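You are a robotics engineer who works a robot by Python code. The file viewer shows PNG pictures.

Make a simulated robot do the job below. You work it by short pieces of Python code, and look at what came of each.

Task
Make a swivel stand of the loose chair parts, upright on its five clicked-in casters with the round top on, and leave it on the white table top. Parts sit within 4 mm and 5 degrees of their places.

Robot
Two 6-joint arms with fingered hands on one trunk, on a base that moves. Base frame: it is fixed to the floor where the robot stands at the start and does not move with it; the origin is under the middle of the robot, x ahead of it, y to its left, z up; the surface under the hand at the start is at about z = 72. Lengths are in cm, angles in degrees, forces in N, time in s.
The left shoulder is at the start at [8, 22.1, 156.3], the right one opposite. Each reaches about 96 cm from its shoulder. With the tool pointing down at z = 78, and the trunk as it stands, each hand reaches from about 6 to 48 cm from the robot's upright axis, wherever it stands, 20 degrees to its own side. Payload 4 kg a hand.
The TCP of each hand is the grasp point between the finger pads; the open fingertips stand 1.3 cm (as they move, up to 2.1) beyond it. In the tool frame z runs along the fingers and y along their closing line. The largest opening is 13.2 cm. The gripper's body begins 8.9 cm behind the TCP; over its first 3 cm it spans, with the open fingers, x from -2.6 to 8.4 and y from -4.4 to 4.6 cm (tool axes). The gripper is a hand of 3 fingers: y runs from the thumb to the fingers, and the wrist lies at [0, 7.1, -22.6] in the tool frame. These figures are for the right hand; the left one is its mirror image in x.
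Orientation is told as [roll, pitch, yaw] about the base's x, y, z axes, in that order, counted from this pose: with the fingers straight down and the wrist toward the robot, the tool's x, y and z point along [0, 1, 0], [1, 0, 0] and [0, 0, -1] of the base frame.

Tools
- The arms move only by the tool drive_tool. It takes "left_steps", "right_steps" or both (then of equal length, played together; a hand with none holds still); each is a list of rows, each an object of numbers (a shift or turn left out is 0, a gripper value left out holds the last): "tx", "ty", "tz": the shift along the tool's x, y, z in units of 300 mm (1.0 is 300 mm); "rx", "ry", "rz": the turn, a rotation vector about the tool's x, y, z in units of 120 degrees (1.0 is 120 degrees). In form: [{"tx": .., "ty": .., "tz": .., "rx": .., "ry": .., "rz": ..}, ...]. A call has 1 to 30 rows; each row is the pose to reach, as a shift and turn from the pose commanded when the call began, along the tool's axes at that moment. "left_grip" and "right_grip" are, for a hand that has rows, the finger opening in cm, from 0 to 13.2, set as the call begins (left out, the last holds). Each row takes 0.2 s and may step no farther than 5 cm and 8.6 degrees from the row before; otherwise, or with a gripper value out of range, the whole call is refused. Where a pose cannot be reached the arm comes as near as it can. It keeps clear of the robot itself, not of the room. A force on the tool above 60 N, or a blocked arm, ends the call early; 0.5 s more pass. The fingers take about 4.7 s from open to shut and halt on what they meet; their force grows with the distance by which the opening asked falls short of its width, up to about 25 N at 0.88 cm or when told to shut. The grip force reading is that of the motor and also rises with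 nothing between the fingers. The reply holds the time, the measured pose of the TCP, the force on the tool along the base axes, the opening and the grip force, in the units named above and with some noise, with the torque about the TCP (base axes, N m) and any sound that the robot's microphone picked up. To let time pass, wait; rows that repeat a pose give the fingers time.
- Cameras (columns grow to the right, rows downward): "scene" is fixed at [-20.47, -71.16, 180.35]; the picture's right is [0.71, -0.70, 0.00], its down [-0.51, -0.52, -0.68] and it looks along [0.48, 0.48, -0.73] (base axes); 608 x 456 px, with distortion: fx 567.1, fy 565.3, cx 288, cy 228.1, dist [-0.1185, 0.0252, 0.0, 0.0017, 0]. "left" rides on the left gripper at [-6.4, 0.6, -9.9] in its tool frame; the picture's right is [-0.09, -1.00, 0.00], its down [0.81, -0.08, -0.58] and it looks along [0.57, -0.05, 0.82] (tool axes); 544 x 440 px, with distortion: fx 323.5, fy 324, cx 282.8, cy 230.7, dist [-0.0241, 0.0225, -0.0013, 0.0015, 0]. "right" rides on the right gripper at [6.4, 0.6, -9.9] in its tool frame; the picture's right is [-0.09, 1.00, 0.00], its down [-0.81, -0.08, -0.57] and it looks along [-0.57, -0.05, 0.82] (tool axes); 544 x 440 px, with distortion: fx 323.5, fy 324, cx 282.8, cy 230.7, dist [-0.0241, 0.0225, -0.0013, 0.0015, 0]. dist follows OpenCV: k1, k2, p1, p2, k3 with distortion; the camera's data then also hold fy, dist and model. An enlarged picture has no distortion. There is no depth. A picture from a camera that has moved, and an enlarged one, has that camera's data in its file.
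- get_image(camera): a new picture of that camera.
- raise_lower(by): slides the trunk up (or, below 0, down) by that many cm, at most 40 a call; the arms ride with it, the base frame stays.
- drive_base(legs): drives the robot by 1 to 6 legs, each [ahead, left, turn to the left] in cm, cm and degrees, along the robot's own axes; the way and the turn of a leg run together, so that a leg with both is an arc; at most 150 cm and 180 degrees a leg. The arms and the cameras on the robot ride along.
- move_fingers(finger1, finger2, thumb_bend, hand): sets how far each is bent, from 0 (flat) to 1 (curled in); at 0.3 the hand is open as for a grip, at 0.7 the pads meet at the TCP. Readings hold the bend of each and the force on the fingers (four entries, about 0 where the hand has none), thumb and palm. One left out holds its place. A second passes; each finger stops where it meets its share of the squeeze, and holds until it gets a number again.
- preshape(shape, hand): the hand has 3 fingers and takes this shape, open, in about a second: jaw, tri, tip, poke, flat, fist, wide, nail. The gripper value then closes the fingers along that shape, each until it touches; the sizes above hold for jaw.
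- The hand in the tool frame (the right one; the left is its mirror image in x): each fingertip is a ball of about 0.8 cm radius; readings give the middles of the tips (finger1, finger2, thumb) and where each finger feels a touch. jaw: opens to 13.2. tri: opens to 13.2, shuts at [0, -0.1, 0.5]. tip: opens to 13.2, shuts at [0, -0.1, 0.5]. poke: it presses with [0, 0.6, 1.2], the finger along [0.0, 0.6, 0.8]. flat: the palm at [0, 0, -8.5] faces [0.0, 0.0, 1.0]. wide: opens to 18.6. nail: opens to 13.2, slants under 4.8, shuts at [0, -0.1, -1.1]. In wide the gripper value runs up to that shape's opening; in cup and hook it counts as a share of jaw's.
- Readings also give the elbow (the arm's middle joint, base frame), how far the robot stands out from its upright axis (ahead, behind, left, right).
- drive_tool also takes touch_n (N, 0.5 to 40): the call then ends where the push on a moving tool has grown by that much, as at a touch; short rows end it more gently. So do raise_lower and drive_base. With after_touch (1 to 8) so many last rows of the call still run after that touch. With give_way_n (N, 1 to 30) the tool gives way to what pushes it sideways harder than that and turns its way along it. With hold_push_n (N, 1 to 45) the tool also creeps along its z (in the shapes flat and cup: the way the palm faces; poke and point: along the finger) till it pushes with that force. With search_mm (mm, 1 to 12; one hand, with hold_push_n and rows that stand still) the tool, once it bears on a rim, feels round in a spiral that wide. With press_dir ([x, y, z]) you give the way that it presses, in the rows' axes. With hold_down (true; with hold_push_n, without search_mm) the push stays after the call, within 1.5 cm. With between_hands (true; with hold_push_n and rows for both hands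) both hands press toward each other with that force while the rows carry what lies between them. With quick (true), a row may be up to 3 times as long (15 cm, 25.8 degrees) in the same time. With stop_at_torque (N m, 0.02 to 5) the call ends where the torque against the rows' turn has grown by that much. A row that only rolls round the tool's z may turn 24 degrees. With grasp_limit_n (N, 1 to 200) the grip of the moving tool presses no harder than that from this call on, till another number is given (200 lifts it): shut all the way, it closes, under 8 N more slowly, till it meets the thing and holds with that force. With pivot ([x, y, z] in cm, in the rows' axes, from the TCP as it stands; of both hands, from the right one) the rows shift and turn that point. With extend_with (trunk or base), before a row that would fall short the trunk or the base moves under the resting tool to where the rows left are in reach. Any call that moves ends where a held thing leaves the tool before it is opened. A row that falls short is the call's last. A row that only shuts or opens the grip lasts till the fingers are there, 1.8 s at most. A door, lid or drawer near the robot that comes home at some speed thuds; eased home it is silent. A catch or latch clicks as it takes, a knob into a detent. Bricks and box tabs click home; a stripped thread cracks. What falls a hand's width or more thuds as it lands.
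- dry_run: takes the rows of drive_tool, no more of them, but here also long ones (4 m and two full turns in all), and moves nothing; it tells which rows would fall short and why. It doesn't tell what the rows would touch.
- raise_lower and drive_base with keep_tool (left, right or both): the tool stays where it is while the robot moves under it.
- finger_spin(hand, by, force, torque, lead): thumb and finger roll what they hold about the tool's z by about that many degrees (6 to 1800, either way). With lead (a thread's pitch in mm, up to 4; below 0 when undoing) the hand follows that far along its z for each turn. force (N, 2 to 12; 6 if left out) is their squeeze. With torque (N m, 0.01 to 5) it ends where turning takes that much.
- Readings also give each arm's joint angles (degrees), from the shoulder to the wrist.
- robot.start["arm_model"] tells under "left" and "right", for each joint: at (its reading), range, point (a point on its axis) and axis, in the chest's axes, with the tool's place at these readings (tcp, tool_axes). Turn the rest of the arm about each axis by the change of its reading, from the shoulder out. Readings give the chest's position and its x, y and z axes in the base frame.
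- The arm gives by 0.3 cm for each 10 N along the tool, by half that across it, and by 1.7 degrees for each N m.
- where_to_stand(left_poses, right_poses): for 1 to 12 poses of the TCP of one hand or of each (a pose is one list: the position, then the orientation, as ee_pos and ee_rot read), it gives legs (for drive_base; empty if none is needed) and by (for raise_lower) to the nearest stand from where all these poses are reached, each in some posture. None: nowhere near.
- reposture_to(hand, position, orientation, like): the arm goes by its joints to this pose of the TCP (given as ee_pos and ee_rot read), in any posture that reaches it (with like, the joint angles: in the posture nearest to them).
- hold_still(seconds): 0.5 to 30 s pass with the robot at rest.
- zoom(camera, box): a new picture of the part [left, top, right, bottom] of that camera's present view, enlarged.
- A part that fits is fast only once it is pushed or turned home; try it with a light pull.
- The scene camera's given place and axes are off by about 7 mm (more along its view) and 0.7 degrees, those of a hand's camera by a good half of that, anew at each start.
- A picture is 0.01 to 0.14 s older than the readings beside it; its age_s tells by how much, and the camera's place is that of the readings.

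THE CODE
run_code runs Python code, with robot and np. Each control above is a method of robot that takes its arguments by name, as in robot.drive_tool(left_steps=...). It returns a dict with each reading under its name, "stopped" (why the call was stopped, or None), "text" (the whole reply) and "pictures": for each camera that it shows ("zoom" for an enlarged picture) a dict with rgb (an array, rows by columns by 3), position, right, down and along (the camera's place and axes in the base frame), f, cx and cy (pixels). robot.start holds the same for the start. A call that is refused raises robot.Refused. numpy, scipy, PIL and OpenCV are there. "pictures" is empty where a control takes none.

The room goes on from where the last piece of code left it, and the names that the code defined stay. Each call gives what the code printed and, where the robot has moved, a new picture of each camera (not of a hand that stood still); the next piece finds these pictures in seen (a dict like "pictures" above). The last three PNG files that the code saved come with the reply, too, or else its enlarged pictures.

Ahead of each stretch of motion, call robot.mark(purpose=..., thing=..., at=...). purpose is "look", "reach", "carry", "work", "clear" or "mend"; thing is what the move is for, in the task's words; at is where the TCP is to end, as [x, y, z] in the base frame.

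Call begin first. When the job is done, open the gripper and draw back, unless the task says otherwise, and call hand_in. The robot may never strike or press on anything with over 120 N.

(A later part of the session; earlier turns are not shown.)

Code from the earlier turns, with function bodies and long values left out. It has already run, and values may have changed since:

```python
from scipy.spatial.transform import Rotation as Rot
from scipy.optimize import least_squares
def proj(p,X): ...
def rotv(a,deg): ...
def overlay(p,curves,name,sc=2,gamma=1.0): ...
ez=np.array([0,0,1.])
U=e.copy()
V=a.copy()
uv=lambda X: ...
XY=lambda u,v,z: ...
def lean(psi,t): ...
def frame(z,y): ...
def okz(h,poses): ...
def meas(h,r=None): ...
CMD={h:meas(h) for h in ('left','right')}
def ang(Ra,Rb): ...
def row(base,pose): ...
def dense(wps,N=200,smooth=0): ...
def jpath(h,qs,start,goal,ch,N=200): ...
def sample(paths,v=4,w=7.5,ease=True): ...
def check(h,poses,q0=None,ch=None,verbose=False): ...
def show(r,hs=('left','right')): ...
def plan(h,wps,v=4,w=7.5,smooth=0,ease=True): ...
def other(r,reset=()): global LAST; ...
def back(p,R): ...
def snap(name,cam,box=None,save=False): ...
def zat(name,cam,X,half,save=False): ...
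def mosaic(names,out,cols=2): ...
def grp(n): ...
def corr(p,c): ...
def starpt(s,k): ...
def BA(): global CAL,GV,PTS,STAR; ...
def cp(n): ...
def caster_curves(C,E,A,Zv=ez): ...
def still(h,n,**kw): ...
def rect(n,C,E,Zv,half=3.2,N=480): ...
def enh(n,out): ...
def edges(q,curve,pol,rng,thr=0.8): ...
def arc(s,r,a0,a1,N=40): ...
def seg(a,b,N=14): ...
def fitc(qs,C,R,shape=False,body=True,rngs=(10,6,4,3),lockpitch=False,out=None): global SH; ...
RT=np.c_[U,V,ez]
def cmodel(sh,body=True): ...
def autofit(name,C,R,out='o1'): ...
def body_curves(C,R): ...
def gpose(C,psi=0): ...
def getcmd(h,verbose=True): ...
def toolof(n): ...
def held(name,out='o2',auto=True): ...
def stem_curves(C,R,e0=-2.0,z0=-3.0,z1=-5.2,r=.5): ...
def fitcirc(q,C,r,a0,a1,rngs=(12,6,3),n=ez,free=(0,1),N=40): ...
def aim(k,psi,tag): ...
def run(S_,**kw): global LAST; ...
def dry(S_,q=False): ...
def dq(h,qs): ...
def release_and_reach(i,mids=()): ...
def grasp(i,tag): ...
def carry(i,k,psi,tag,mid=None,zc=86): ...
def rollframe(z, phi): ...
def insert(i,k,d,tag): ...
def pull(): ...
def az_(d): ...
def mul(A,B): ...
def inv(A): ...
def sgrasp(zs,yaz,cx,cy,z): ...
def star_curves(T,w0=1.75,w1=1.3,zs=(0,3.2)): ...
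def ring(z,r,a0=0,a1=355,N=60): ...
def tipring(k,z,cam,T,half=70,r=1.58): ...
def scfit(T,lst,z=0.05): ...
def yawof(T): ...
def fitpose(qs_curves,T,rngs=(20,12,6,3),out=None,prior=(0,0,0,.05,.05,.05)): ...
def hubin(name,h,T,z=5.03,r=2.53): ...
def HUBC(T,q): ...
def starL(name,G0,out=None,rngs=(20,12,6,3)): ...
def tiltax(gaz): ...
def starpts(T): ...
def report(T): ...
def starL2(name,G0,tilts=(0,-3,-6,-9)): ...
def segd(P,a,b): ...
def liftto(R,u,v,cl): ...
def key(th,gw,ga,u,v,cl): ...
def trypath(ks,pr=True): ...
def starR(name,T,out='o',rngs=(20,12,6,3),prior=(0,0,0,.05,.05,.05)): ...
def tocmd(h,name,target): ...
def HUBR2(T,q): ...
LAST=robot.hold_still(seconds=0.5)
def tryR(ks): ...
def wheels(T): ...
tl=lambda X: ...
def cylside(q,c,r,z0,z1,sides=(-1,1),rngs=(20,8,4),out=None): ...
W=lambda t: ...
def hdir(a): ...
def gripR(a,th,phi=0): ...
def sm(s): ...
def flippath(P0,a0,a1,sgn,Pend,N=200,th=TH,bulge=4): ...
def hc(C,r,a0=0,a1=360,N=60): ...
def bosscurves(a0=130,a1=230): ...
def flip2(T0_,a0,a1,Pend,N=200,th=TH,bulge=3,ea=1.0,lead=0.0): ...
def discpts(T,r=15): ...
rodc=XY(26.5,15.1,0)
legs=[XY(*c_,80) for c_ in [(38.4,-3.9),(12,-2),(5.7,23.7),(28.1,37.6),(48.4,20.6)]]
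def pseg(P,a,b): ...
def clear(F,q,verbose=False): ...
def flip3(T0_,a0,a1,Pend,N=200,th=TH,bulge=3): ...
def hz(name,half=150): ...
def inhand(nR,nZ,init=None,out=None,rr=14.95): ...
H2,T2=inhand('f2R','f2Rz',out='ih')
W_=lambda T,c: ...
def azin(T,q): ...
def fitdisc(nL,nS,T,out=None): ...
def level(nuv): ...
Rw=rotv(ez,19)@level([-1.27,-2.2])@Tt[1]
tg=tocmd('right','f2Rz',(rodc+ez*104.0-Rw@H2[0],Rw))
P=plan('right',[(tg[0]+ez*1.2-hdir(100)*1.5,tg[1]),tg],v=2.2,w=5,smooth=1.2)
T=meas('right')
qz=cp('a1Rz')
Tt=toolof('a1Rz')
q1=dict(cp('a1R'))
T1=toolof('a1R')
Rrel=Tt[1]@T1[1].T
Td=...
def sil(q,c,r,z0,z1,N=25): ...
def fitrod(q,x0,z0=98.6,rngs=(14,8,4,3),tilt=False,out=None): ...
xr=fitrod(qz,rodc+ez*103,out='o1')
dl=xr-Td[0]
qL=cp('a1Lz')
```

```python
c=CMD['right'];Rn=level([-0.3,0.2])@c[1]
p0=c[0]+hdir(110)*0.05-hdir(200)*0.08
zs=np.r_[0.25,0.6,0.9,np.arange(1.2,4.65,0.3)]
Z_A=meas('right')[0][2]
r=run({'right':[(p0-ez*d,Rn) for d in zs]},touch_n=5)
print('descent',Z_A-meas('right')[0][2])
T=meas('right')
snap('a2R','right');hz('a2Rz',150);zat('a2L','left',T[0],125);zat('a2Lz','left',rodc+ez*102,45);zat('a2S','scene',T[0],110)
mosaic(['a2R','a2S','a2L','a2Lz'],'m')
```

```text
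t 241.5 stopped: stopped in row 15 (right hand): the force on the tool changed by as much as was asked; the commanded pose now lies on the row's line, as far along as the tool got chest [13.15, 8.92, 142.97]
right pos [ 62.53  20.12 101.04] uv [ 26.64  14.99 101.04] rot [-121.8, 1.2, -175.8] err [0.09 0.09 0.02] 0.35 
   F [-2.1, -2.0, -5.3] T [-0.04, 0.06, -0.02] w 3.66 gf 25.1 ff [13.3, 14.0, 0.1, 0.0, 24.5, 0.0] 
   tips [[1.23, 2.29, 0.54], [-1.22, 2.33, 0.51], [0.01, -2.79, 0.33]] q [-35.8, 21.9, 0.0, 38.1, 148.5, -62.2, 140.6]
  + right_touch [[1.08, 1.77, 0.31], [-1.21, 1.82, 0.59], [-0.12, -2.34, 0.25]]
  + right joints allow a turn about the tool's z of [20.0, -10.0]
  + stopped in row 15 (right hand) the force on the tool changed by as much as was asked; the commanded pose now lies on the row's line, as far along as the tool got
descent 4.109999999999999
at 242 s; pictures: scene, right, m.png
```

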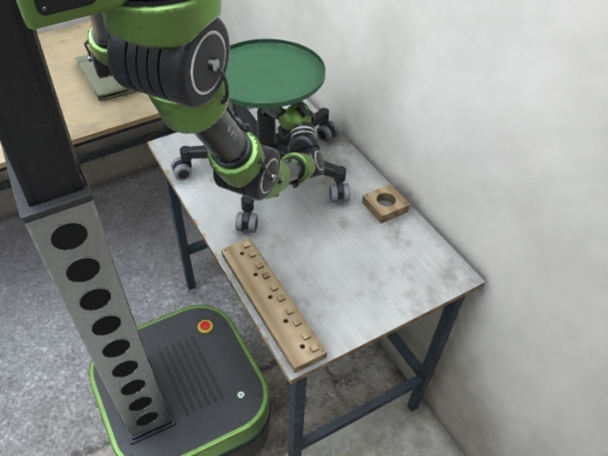

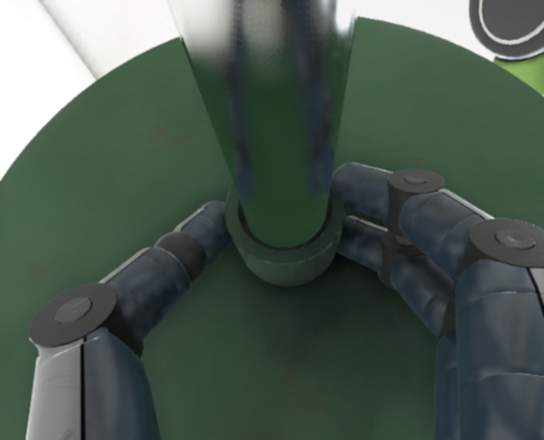

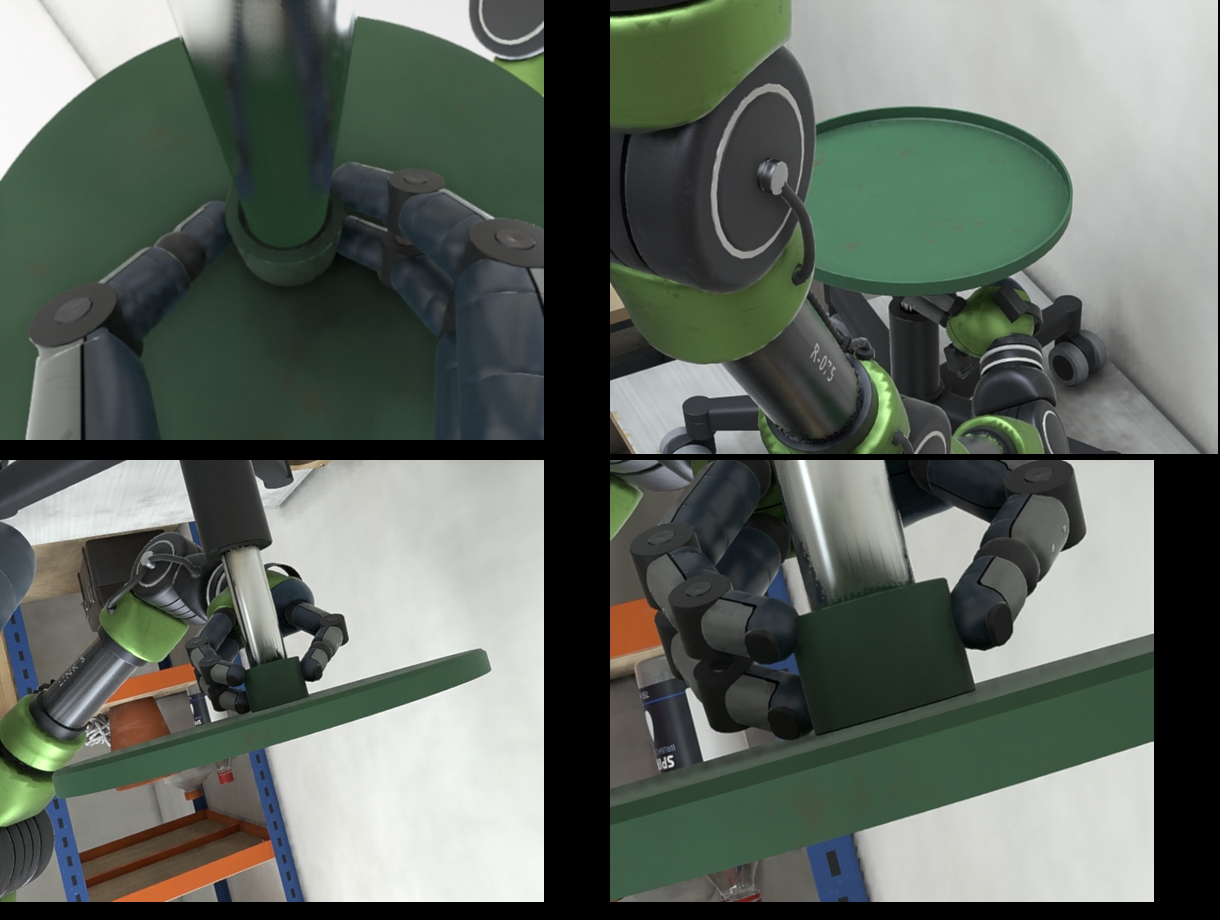

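```python
robot.mark(purpose='work',thing='round top',at=[62.5,20.1,100.8])
c=CMD['right'];sh=np.array([-0.05,-0.05,0])
r=run({'right':[(c[0]+sh-ez*d,c[1]) for d in (0.2,0.4,0.6,0.8,1.0,1.2)]},touch_n=14)
T=meas('right')
snap('a3R','right');zat('a3L','left',T[0],125);zat('a3Lz','left',rodc+ez*102,45);zat('a3Lh','left',rodc+ez*81,45)
mosaic(['a3R','a3Lh','a3L','a3Lz'],'m')
for nm in ('a1Lz','a2Lz','a3Lz'):
    q=cp(nm);z0={'a1Lz':104.05}.get(nm,100.0);a=107
    Tz=fitpose([(q,[ring(0,2.08,a-50,a+50,30)])],(XY(26.38,15.06,z0),RT.copy()),rngs=(10,5,3),prior=(50,50,0,50,50,50));print(nm,'boss mouth z',Tz[0][2].round(3))
Tz=fitpose([(cp('a1Lz'),[ring(0,1.15,107,175,20)])],(XY(26.43,15.08,103),RT.copy()),rngs=(8,5,3),prior=(50,50,0,50,50,50));print('rod top z',Tz[0][2].round(3))
```

```text
t 243.2 stopped: stopped in row 6 (right hand): the force on the tool changed by as much as was asked; the commanded pose now lies on the row's line, as far along as the tool got chest [13.13, 8.91, 142.96]
right pos [ 62.4   20.04 100.86] uv [ 26.54  14.88 100.86] rot [-122.1, 1.3, -175.7] err [-0.03  0.09 -0.  ] 0.38 
   F [0.0, -0.7, -2.8] T [-0.02, 0.08, 0.0] w 3.66 gf 25.3 ff [12.6, 12.3, 0.1, 0.0, 24.3, 0.0] 
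   tips [[1.23, 2.29, 0.54], [-1.22, 2.33, 0.51], [0.01, -2.79, 0.33]] q [-36.0, 22.3, 0.0, 37.0, 149.0, -62.9, 140.3]
  + right_touch [[1.1, 1.85, 0.36], [-1.16, 1.8, 0.63], [-0.08, -2.36, 0.34]]
  + right joints allow a turn about the tool's z of [20.0, -10.0]
  + stopped in row 6 (right hand) the force on the tool changed by as much as was asked; the commanded pose now lies on the row's line, as far along as the tool got
fit med 0.47 n 36
a1Lz boss mouth z 103.934
fit med 0.18 n 36
a2Lz boss mouth z 99.981
fit med 0.20 n 36
a3Lz boss mouth z 99.978
fit med 0.03 n 26
rod top z 102.994
at 243 s; pictures: scene, m.png
```

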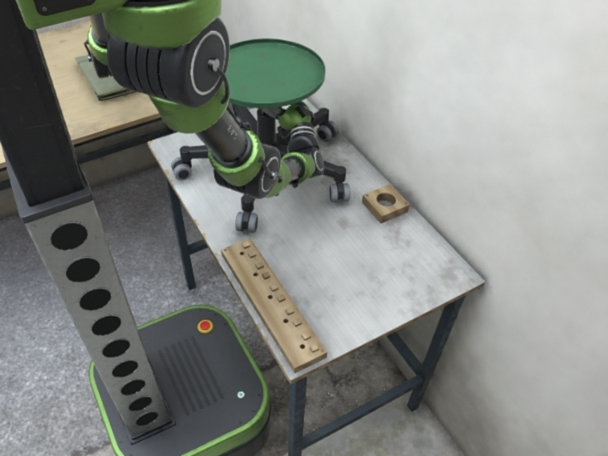

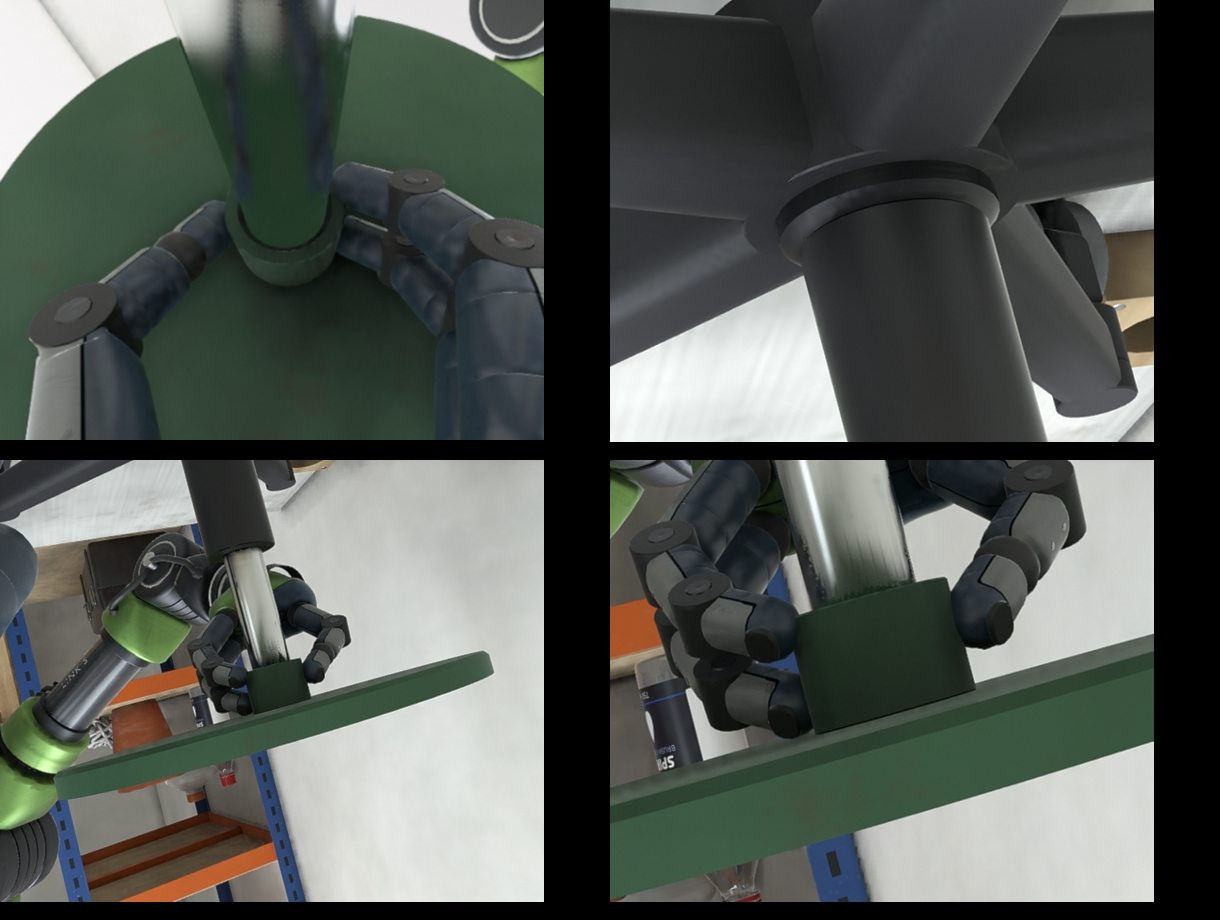

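```python
c=CMD['right']
endp=XY(28,-14,99.5)
robot.mark(purpose='clear',thing='round top',at=[float(x) for x in endp])
s0=(c[0]-ez*0.5,c[1])
PW=sample({'right':dense([s0,(s0[0]-hdir(108)*6-ez*0.9,c[1]),(endp,gripR(70,20,180))],smooth=3)},3,6)['right']
check('right',PW,verbose=True);clear(PW,LAST['right_joint angles'])
ok=dry({'right':PW})
r=run({'right':[(c[0]-ez*d,c[1]) for d in (0.15,0.25,0.3,0.4,0.5,0.5)]},right_grip=7.5)
snap('oR','right');zat('oL','left',T[0],125);mosaic(['oR','oL'],'m')
```

```text
[ 26.9  13.8 100.2] wr [27. -7. 88.] el [  5. -21. 110.] [-34.  24.  31. 148. -67. 139.] 0.0
[27.6 11.6 99.9] wr [28. -9. 88.] el [  5. -22. 110.] [-31.  24.  32. 146. -68. 141.] 0.0
[28.2  8.9 99.6] wr [ 28. -11.  88.] el [  5. -24. 110.] [-28.  22.  35. 143. -69. 144.] 0.0
[28.4  6.1 99.5] wr [ 27. -14.  88.] el [  1. -26. 108.] [-25.  14.  48. 142. -63. 146.] 0.0
[28.3  3.3 99.5] wr [ 25. -17.  88.] el [ -2. -28. 106.] [-23.   8.  57. 142. -58. 147.] 0.0
[28.3  0.5 99.5] wr [ 23. -20.  89.] el [ -5. -30. 106.] [-20.   2.  65. 141. -54. 147.] 0.0
[28.2 -2.2 99.5] wr [ 21. -23.  90.] el [ -8. -31. 105.] [-16.  -2.  71. 141. -51. 146.] 0.0
[28.2 -5.  99.5] wr [ 19. -25.  90.] el [-11. -32. 105.] [-13.  -6.  76. 140. -48. 146.] 0.0
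[28.1 -7.8 99.5] wr [ 18. -27.  91.] el [-13. -32. 105.] [ -9. -10.  80. 140. -46. 145.] 0.0
[ 28.1 -10.6  99.5] wr [ 16. -29.  91.] el [-15. -32. 106.] [ -6. -13.  84. 139. -45. 145.] 0.0
[ 28.  -12.9  99.5] wr [ 15. -31.  92.] el [-17. -32. 106.] [ -2. -15.  87. 139. -44. 144.] 0.0
[ 28.  -14.   99.5] wr [ 14. -32.  92.] el [-17. -32. 106.] [ -1. -16.  88. 138. -43. 144.] 0.0
right rows 12 margin 16 err 0.01 maxstep 13 end q [ -1. -16.   0.  88. 138. -43. 144.]
   min table,wall,rod,legs,forearm,wrist-leg [27.8 11.4  0.2 19.8 12.9 13.6]
every row is in reach
t 244.6 stopped: None chest [13.1, 8.93, 142.98]
right pos [ 62.39  20.03 100.56] uv [ 26.53  14.87 100.56] rot [-121.7, 1.4, -175.8] err [-0.04  0.08  0.2 ] 0.22 
   F [-0.6, 0.8, -0.1] T [-0.01, 0.0, 0.01] w 7.34 gf 0.1 ff [0.0, 0.0, 0.1, 0.1, 0.1, 0.0] 
   tips [[1.23, 4.49, 0.5], [-1.2, 4.51, 0.54], [0.06, -4.58, 0.43]] q [-35.8, 23.1, 0.0, 34.9, 149.0, -64.1, 139.3]
  + right joints allow a turn about the tool's z of [20.0, -10.0]
at 245 s; pictures: scene, right, m.png
```

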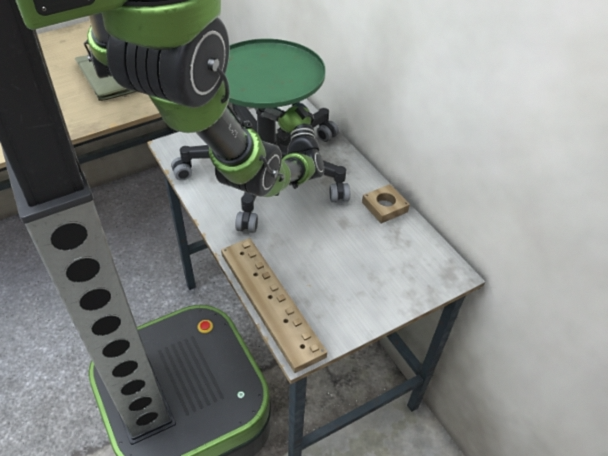

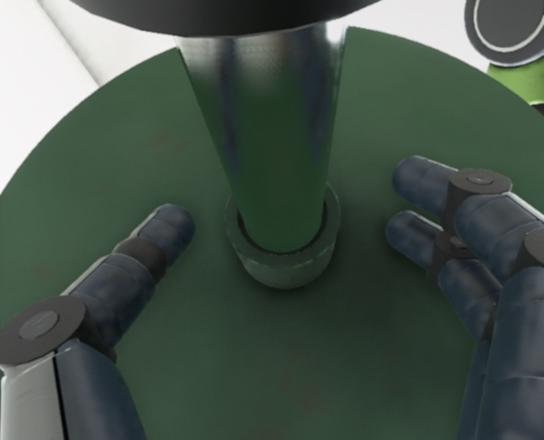

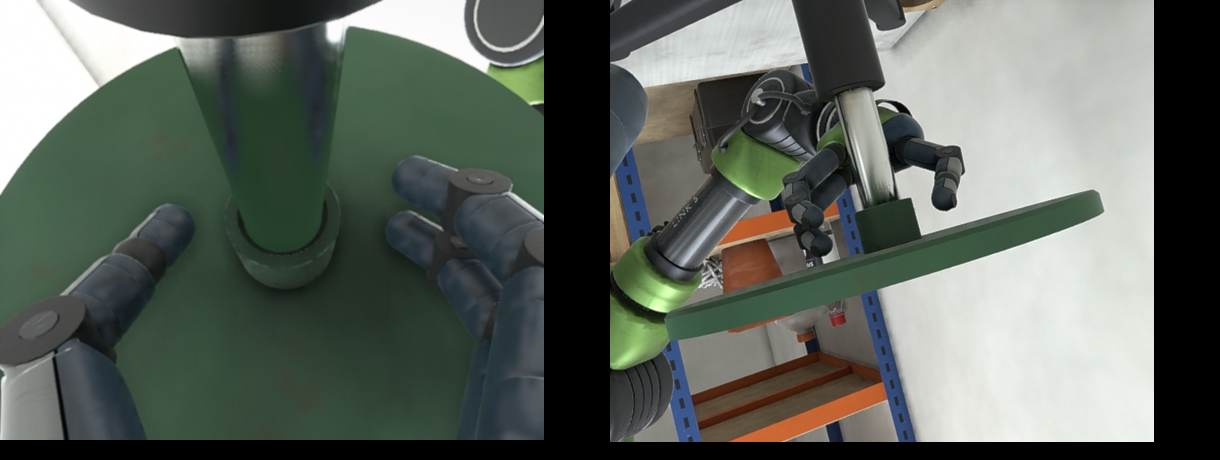

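```python
r=run({'right':PW})
snap('eS0','scene');zat('eS','scene',rodc+ez*88,135,save=True);snap('eL','left',save=True);zat('eLt','left',rodc+ez*101,125)
```

```text
t 248.1 stopped: None chest [12.94, 8.93, 143.08]
right pos [55.97 -8.11 99.53] uv [ 28.07 -13.95  99.53] rot [-110.0, 0.2, 144.2] err [0.08 0.03 0.03] 0.22 
   F [0.8, 0.8, 0.5] T [0.01, 0.01, 0.01] w 7.35 gf 0.0 ff [0.0, 0.0, 0.0, 0.0, 0.0, 0.0] 
   tips [[1.23, 4.49, 0.5], [-1.2, 4.51, 0.54], [0.06, -4.58, 0.43]] q [-0.6, -16.5, 0.0, 88.7, 138.1, -43.3, 144.3]
  + right joints allow a turn about the tool's z of [10.0, -100.0]
at 248 s; pictures: scene, right, eS.png, eL.png
```

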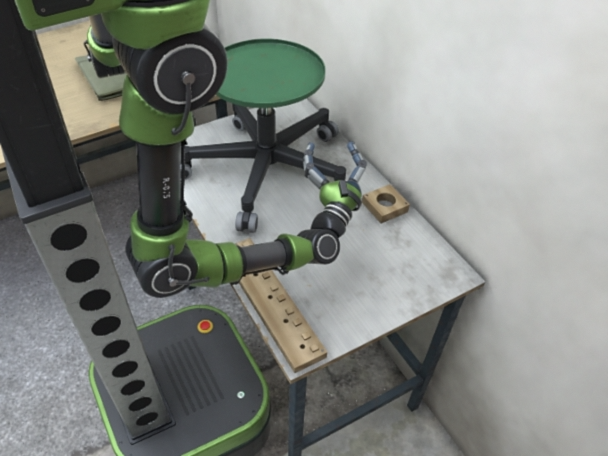

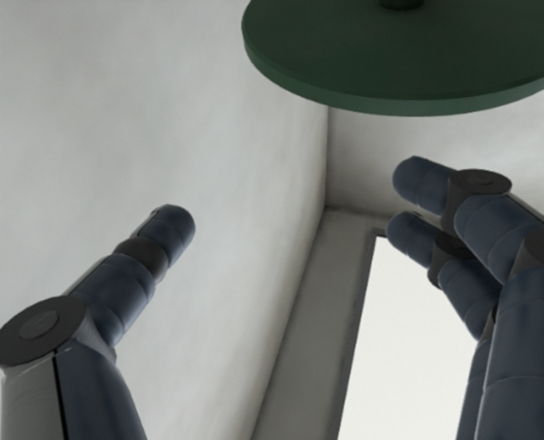

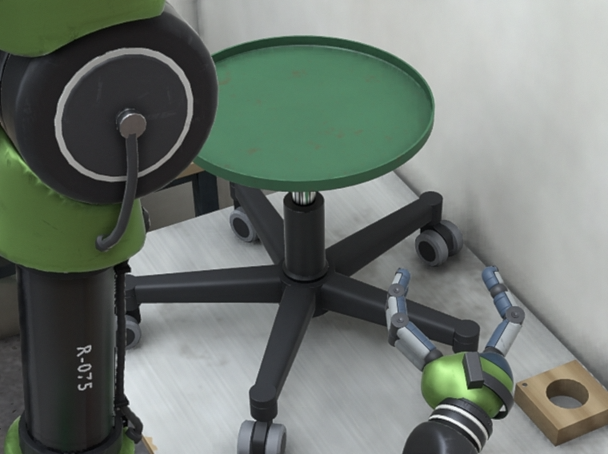

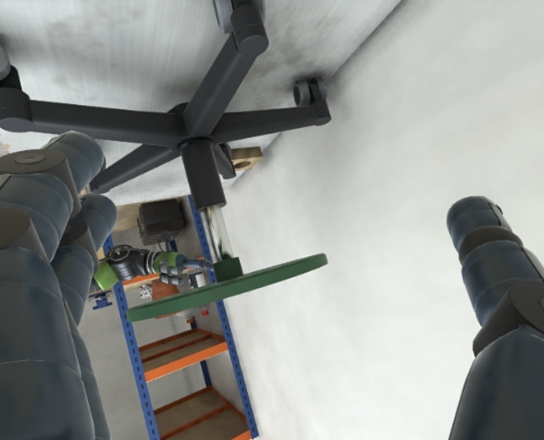

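```python
r=robot.hold_still(seconds=2)
zat('e2S','scene',rodc+ez*88,135);zat('e2Lt','left',rodc+ez*101,125)
Tinit=(XY(26.4,15.05,100.0),rotv(U,180)@RT)
for nm in ('eLt','e2Lt'):
    q=cp(nm);a=azin(Tinit,q)
    t=fitpose([(q,[ring(-4.6,15,a-80,a+80,60),ring(-3.25,15,a-75,a+75,50)])],Tinit,rngs=(5,3,2),prior=(.3,.3,.3,.05,.05,5));print(nm,uv(t[0]),np.degrees(RT.T@t[1][:,2])[:2].round(2))
    cylside(q,rodc+ez*91,2.45,88.5,91.2,rngs=(8,4,2))
for nm in ('eS','e2S'): cylside(cp(nm),rodc+ez*85,2.45,83,91,rngs=(8,4,2))
nms=[]
for i,l in enumerate(legs):
    cam='left' if i in (2,) else 'scene'
    zat('ec%d'%i,cam,l-ez*3.5,60 if cam=='left' else 34);nms.append('ec%d'%i)
zat('ech','scene',rodc+ez*81,34);nms.append('ech')
mosaic(nms,'m',cols=3)
zat('el3','left',legs[3]-ez*3,60);zat('el4','left',legs[4]-ez*3,45);zat('elb','left',rodc+ez*100,45);zat('elh','left',rodc+ez*81,45);mosaic(['el3','el4','elb','elh'],'m2')
```

```text
fit med 0.51 n 116
eLt [26.35 15.42 99.89] [-0.29  0.43]
side n [-0.96 -0.29  0.  ] offset 0.25 tilt 0.10 r 2.75 med 0.06
fit med 0.53 n 116
e2Lt [26.35 15.37 99.9 ] [-0.24  0.42]
side n [-0.96 -0.29  0.  ] offset 0.26 tilt 0.24 r 2.75 med 0.02
side n [ 0.9  -0.45  0.  ] offset -0.04 tilt 0.41 r 2.49 med 0.20
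side n [ 0.9  -0.45  0.  ] offset -0.04 tilt 0.42 r 2.50 med 0.18
at 250 s; pictures: scene, m.png, m2.png
```

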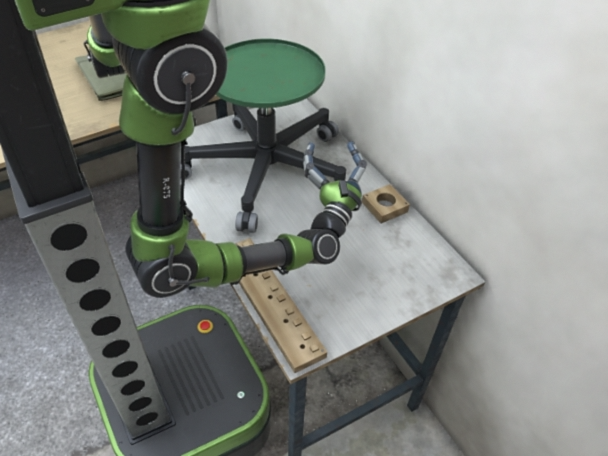

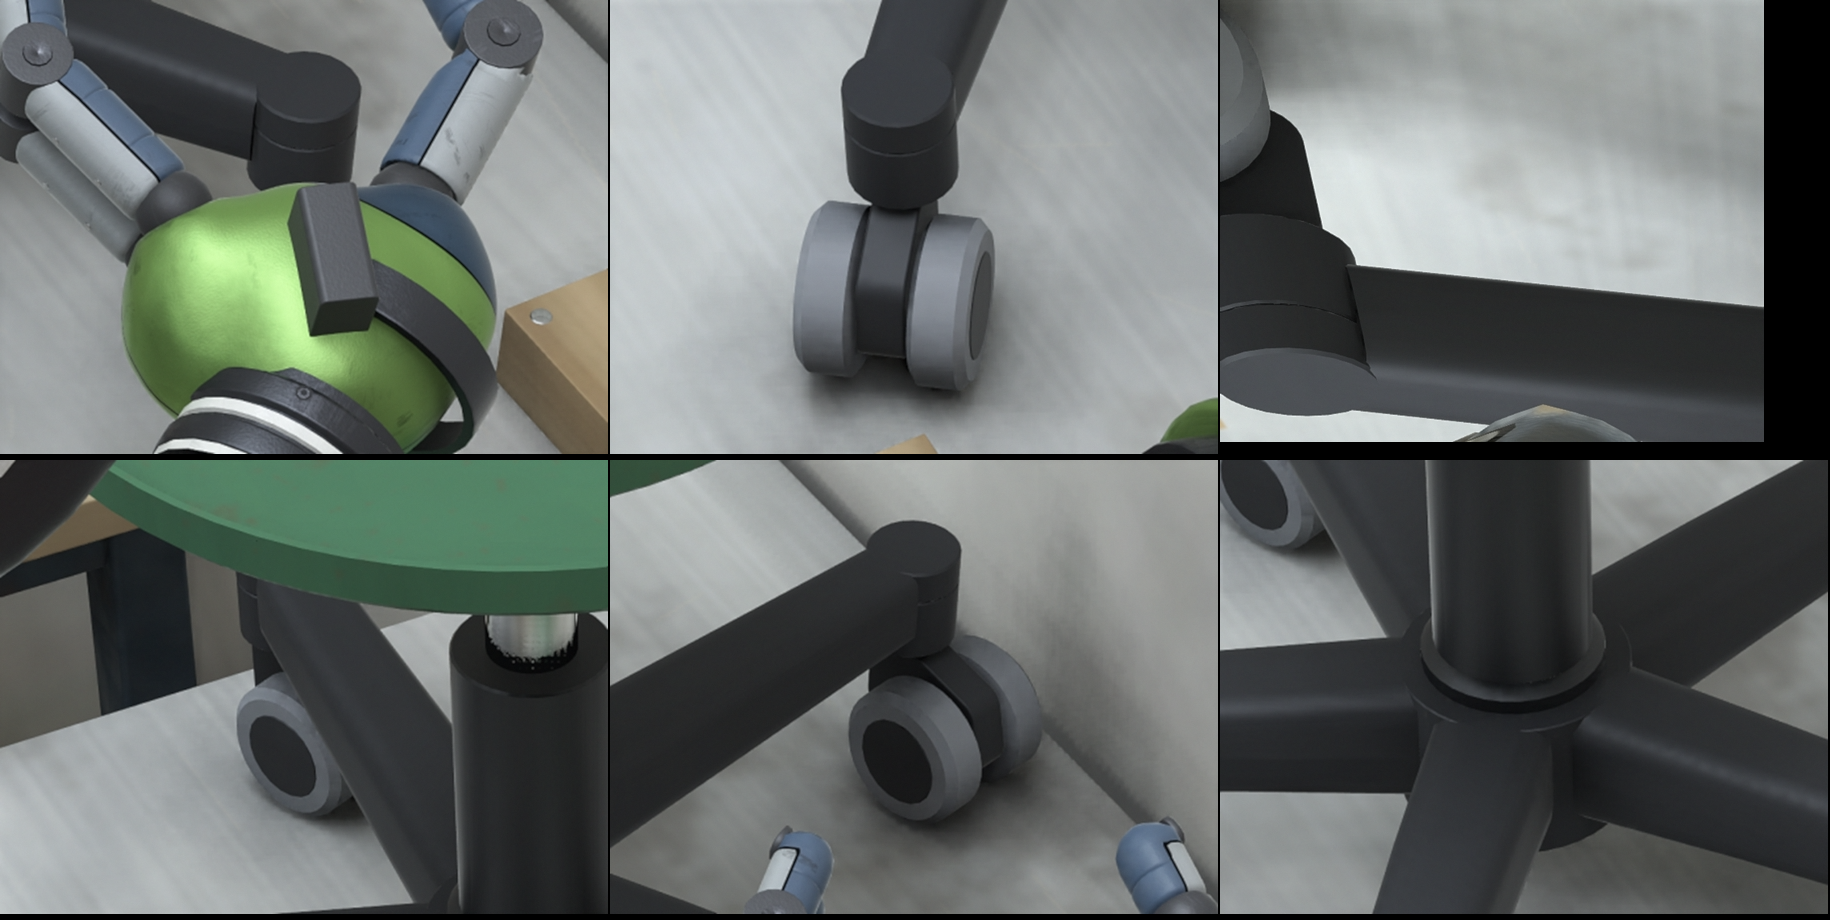

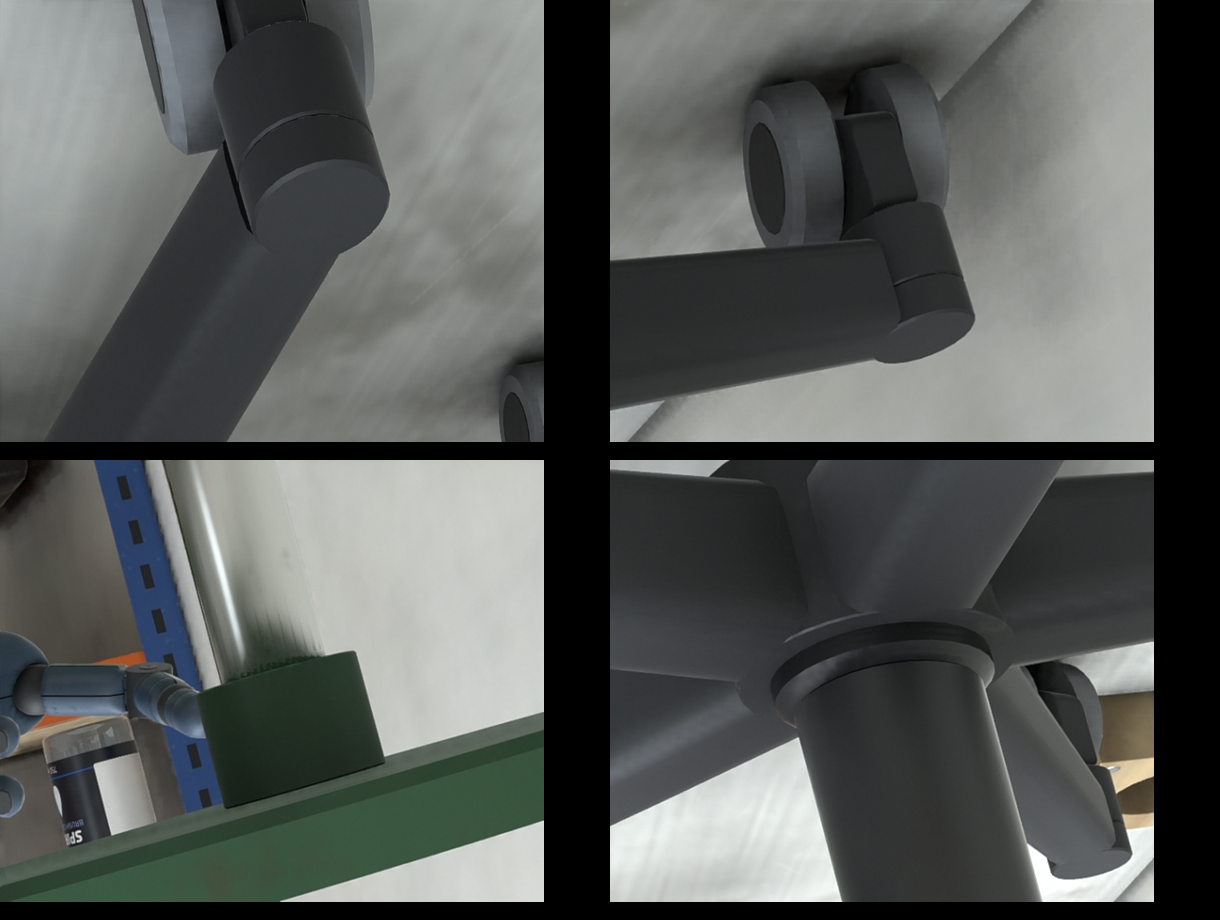

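Request:
hand_in()

```text
Handed in.
```

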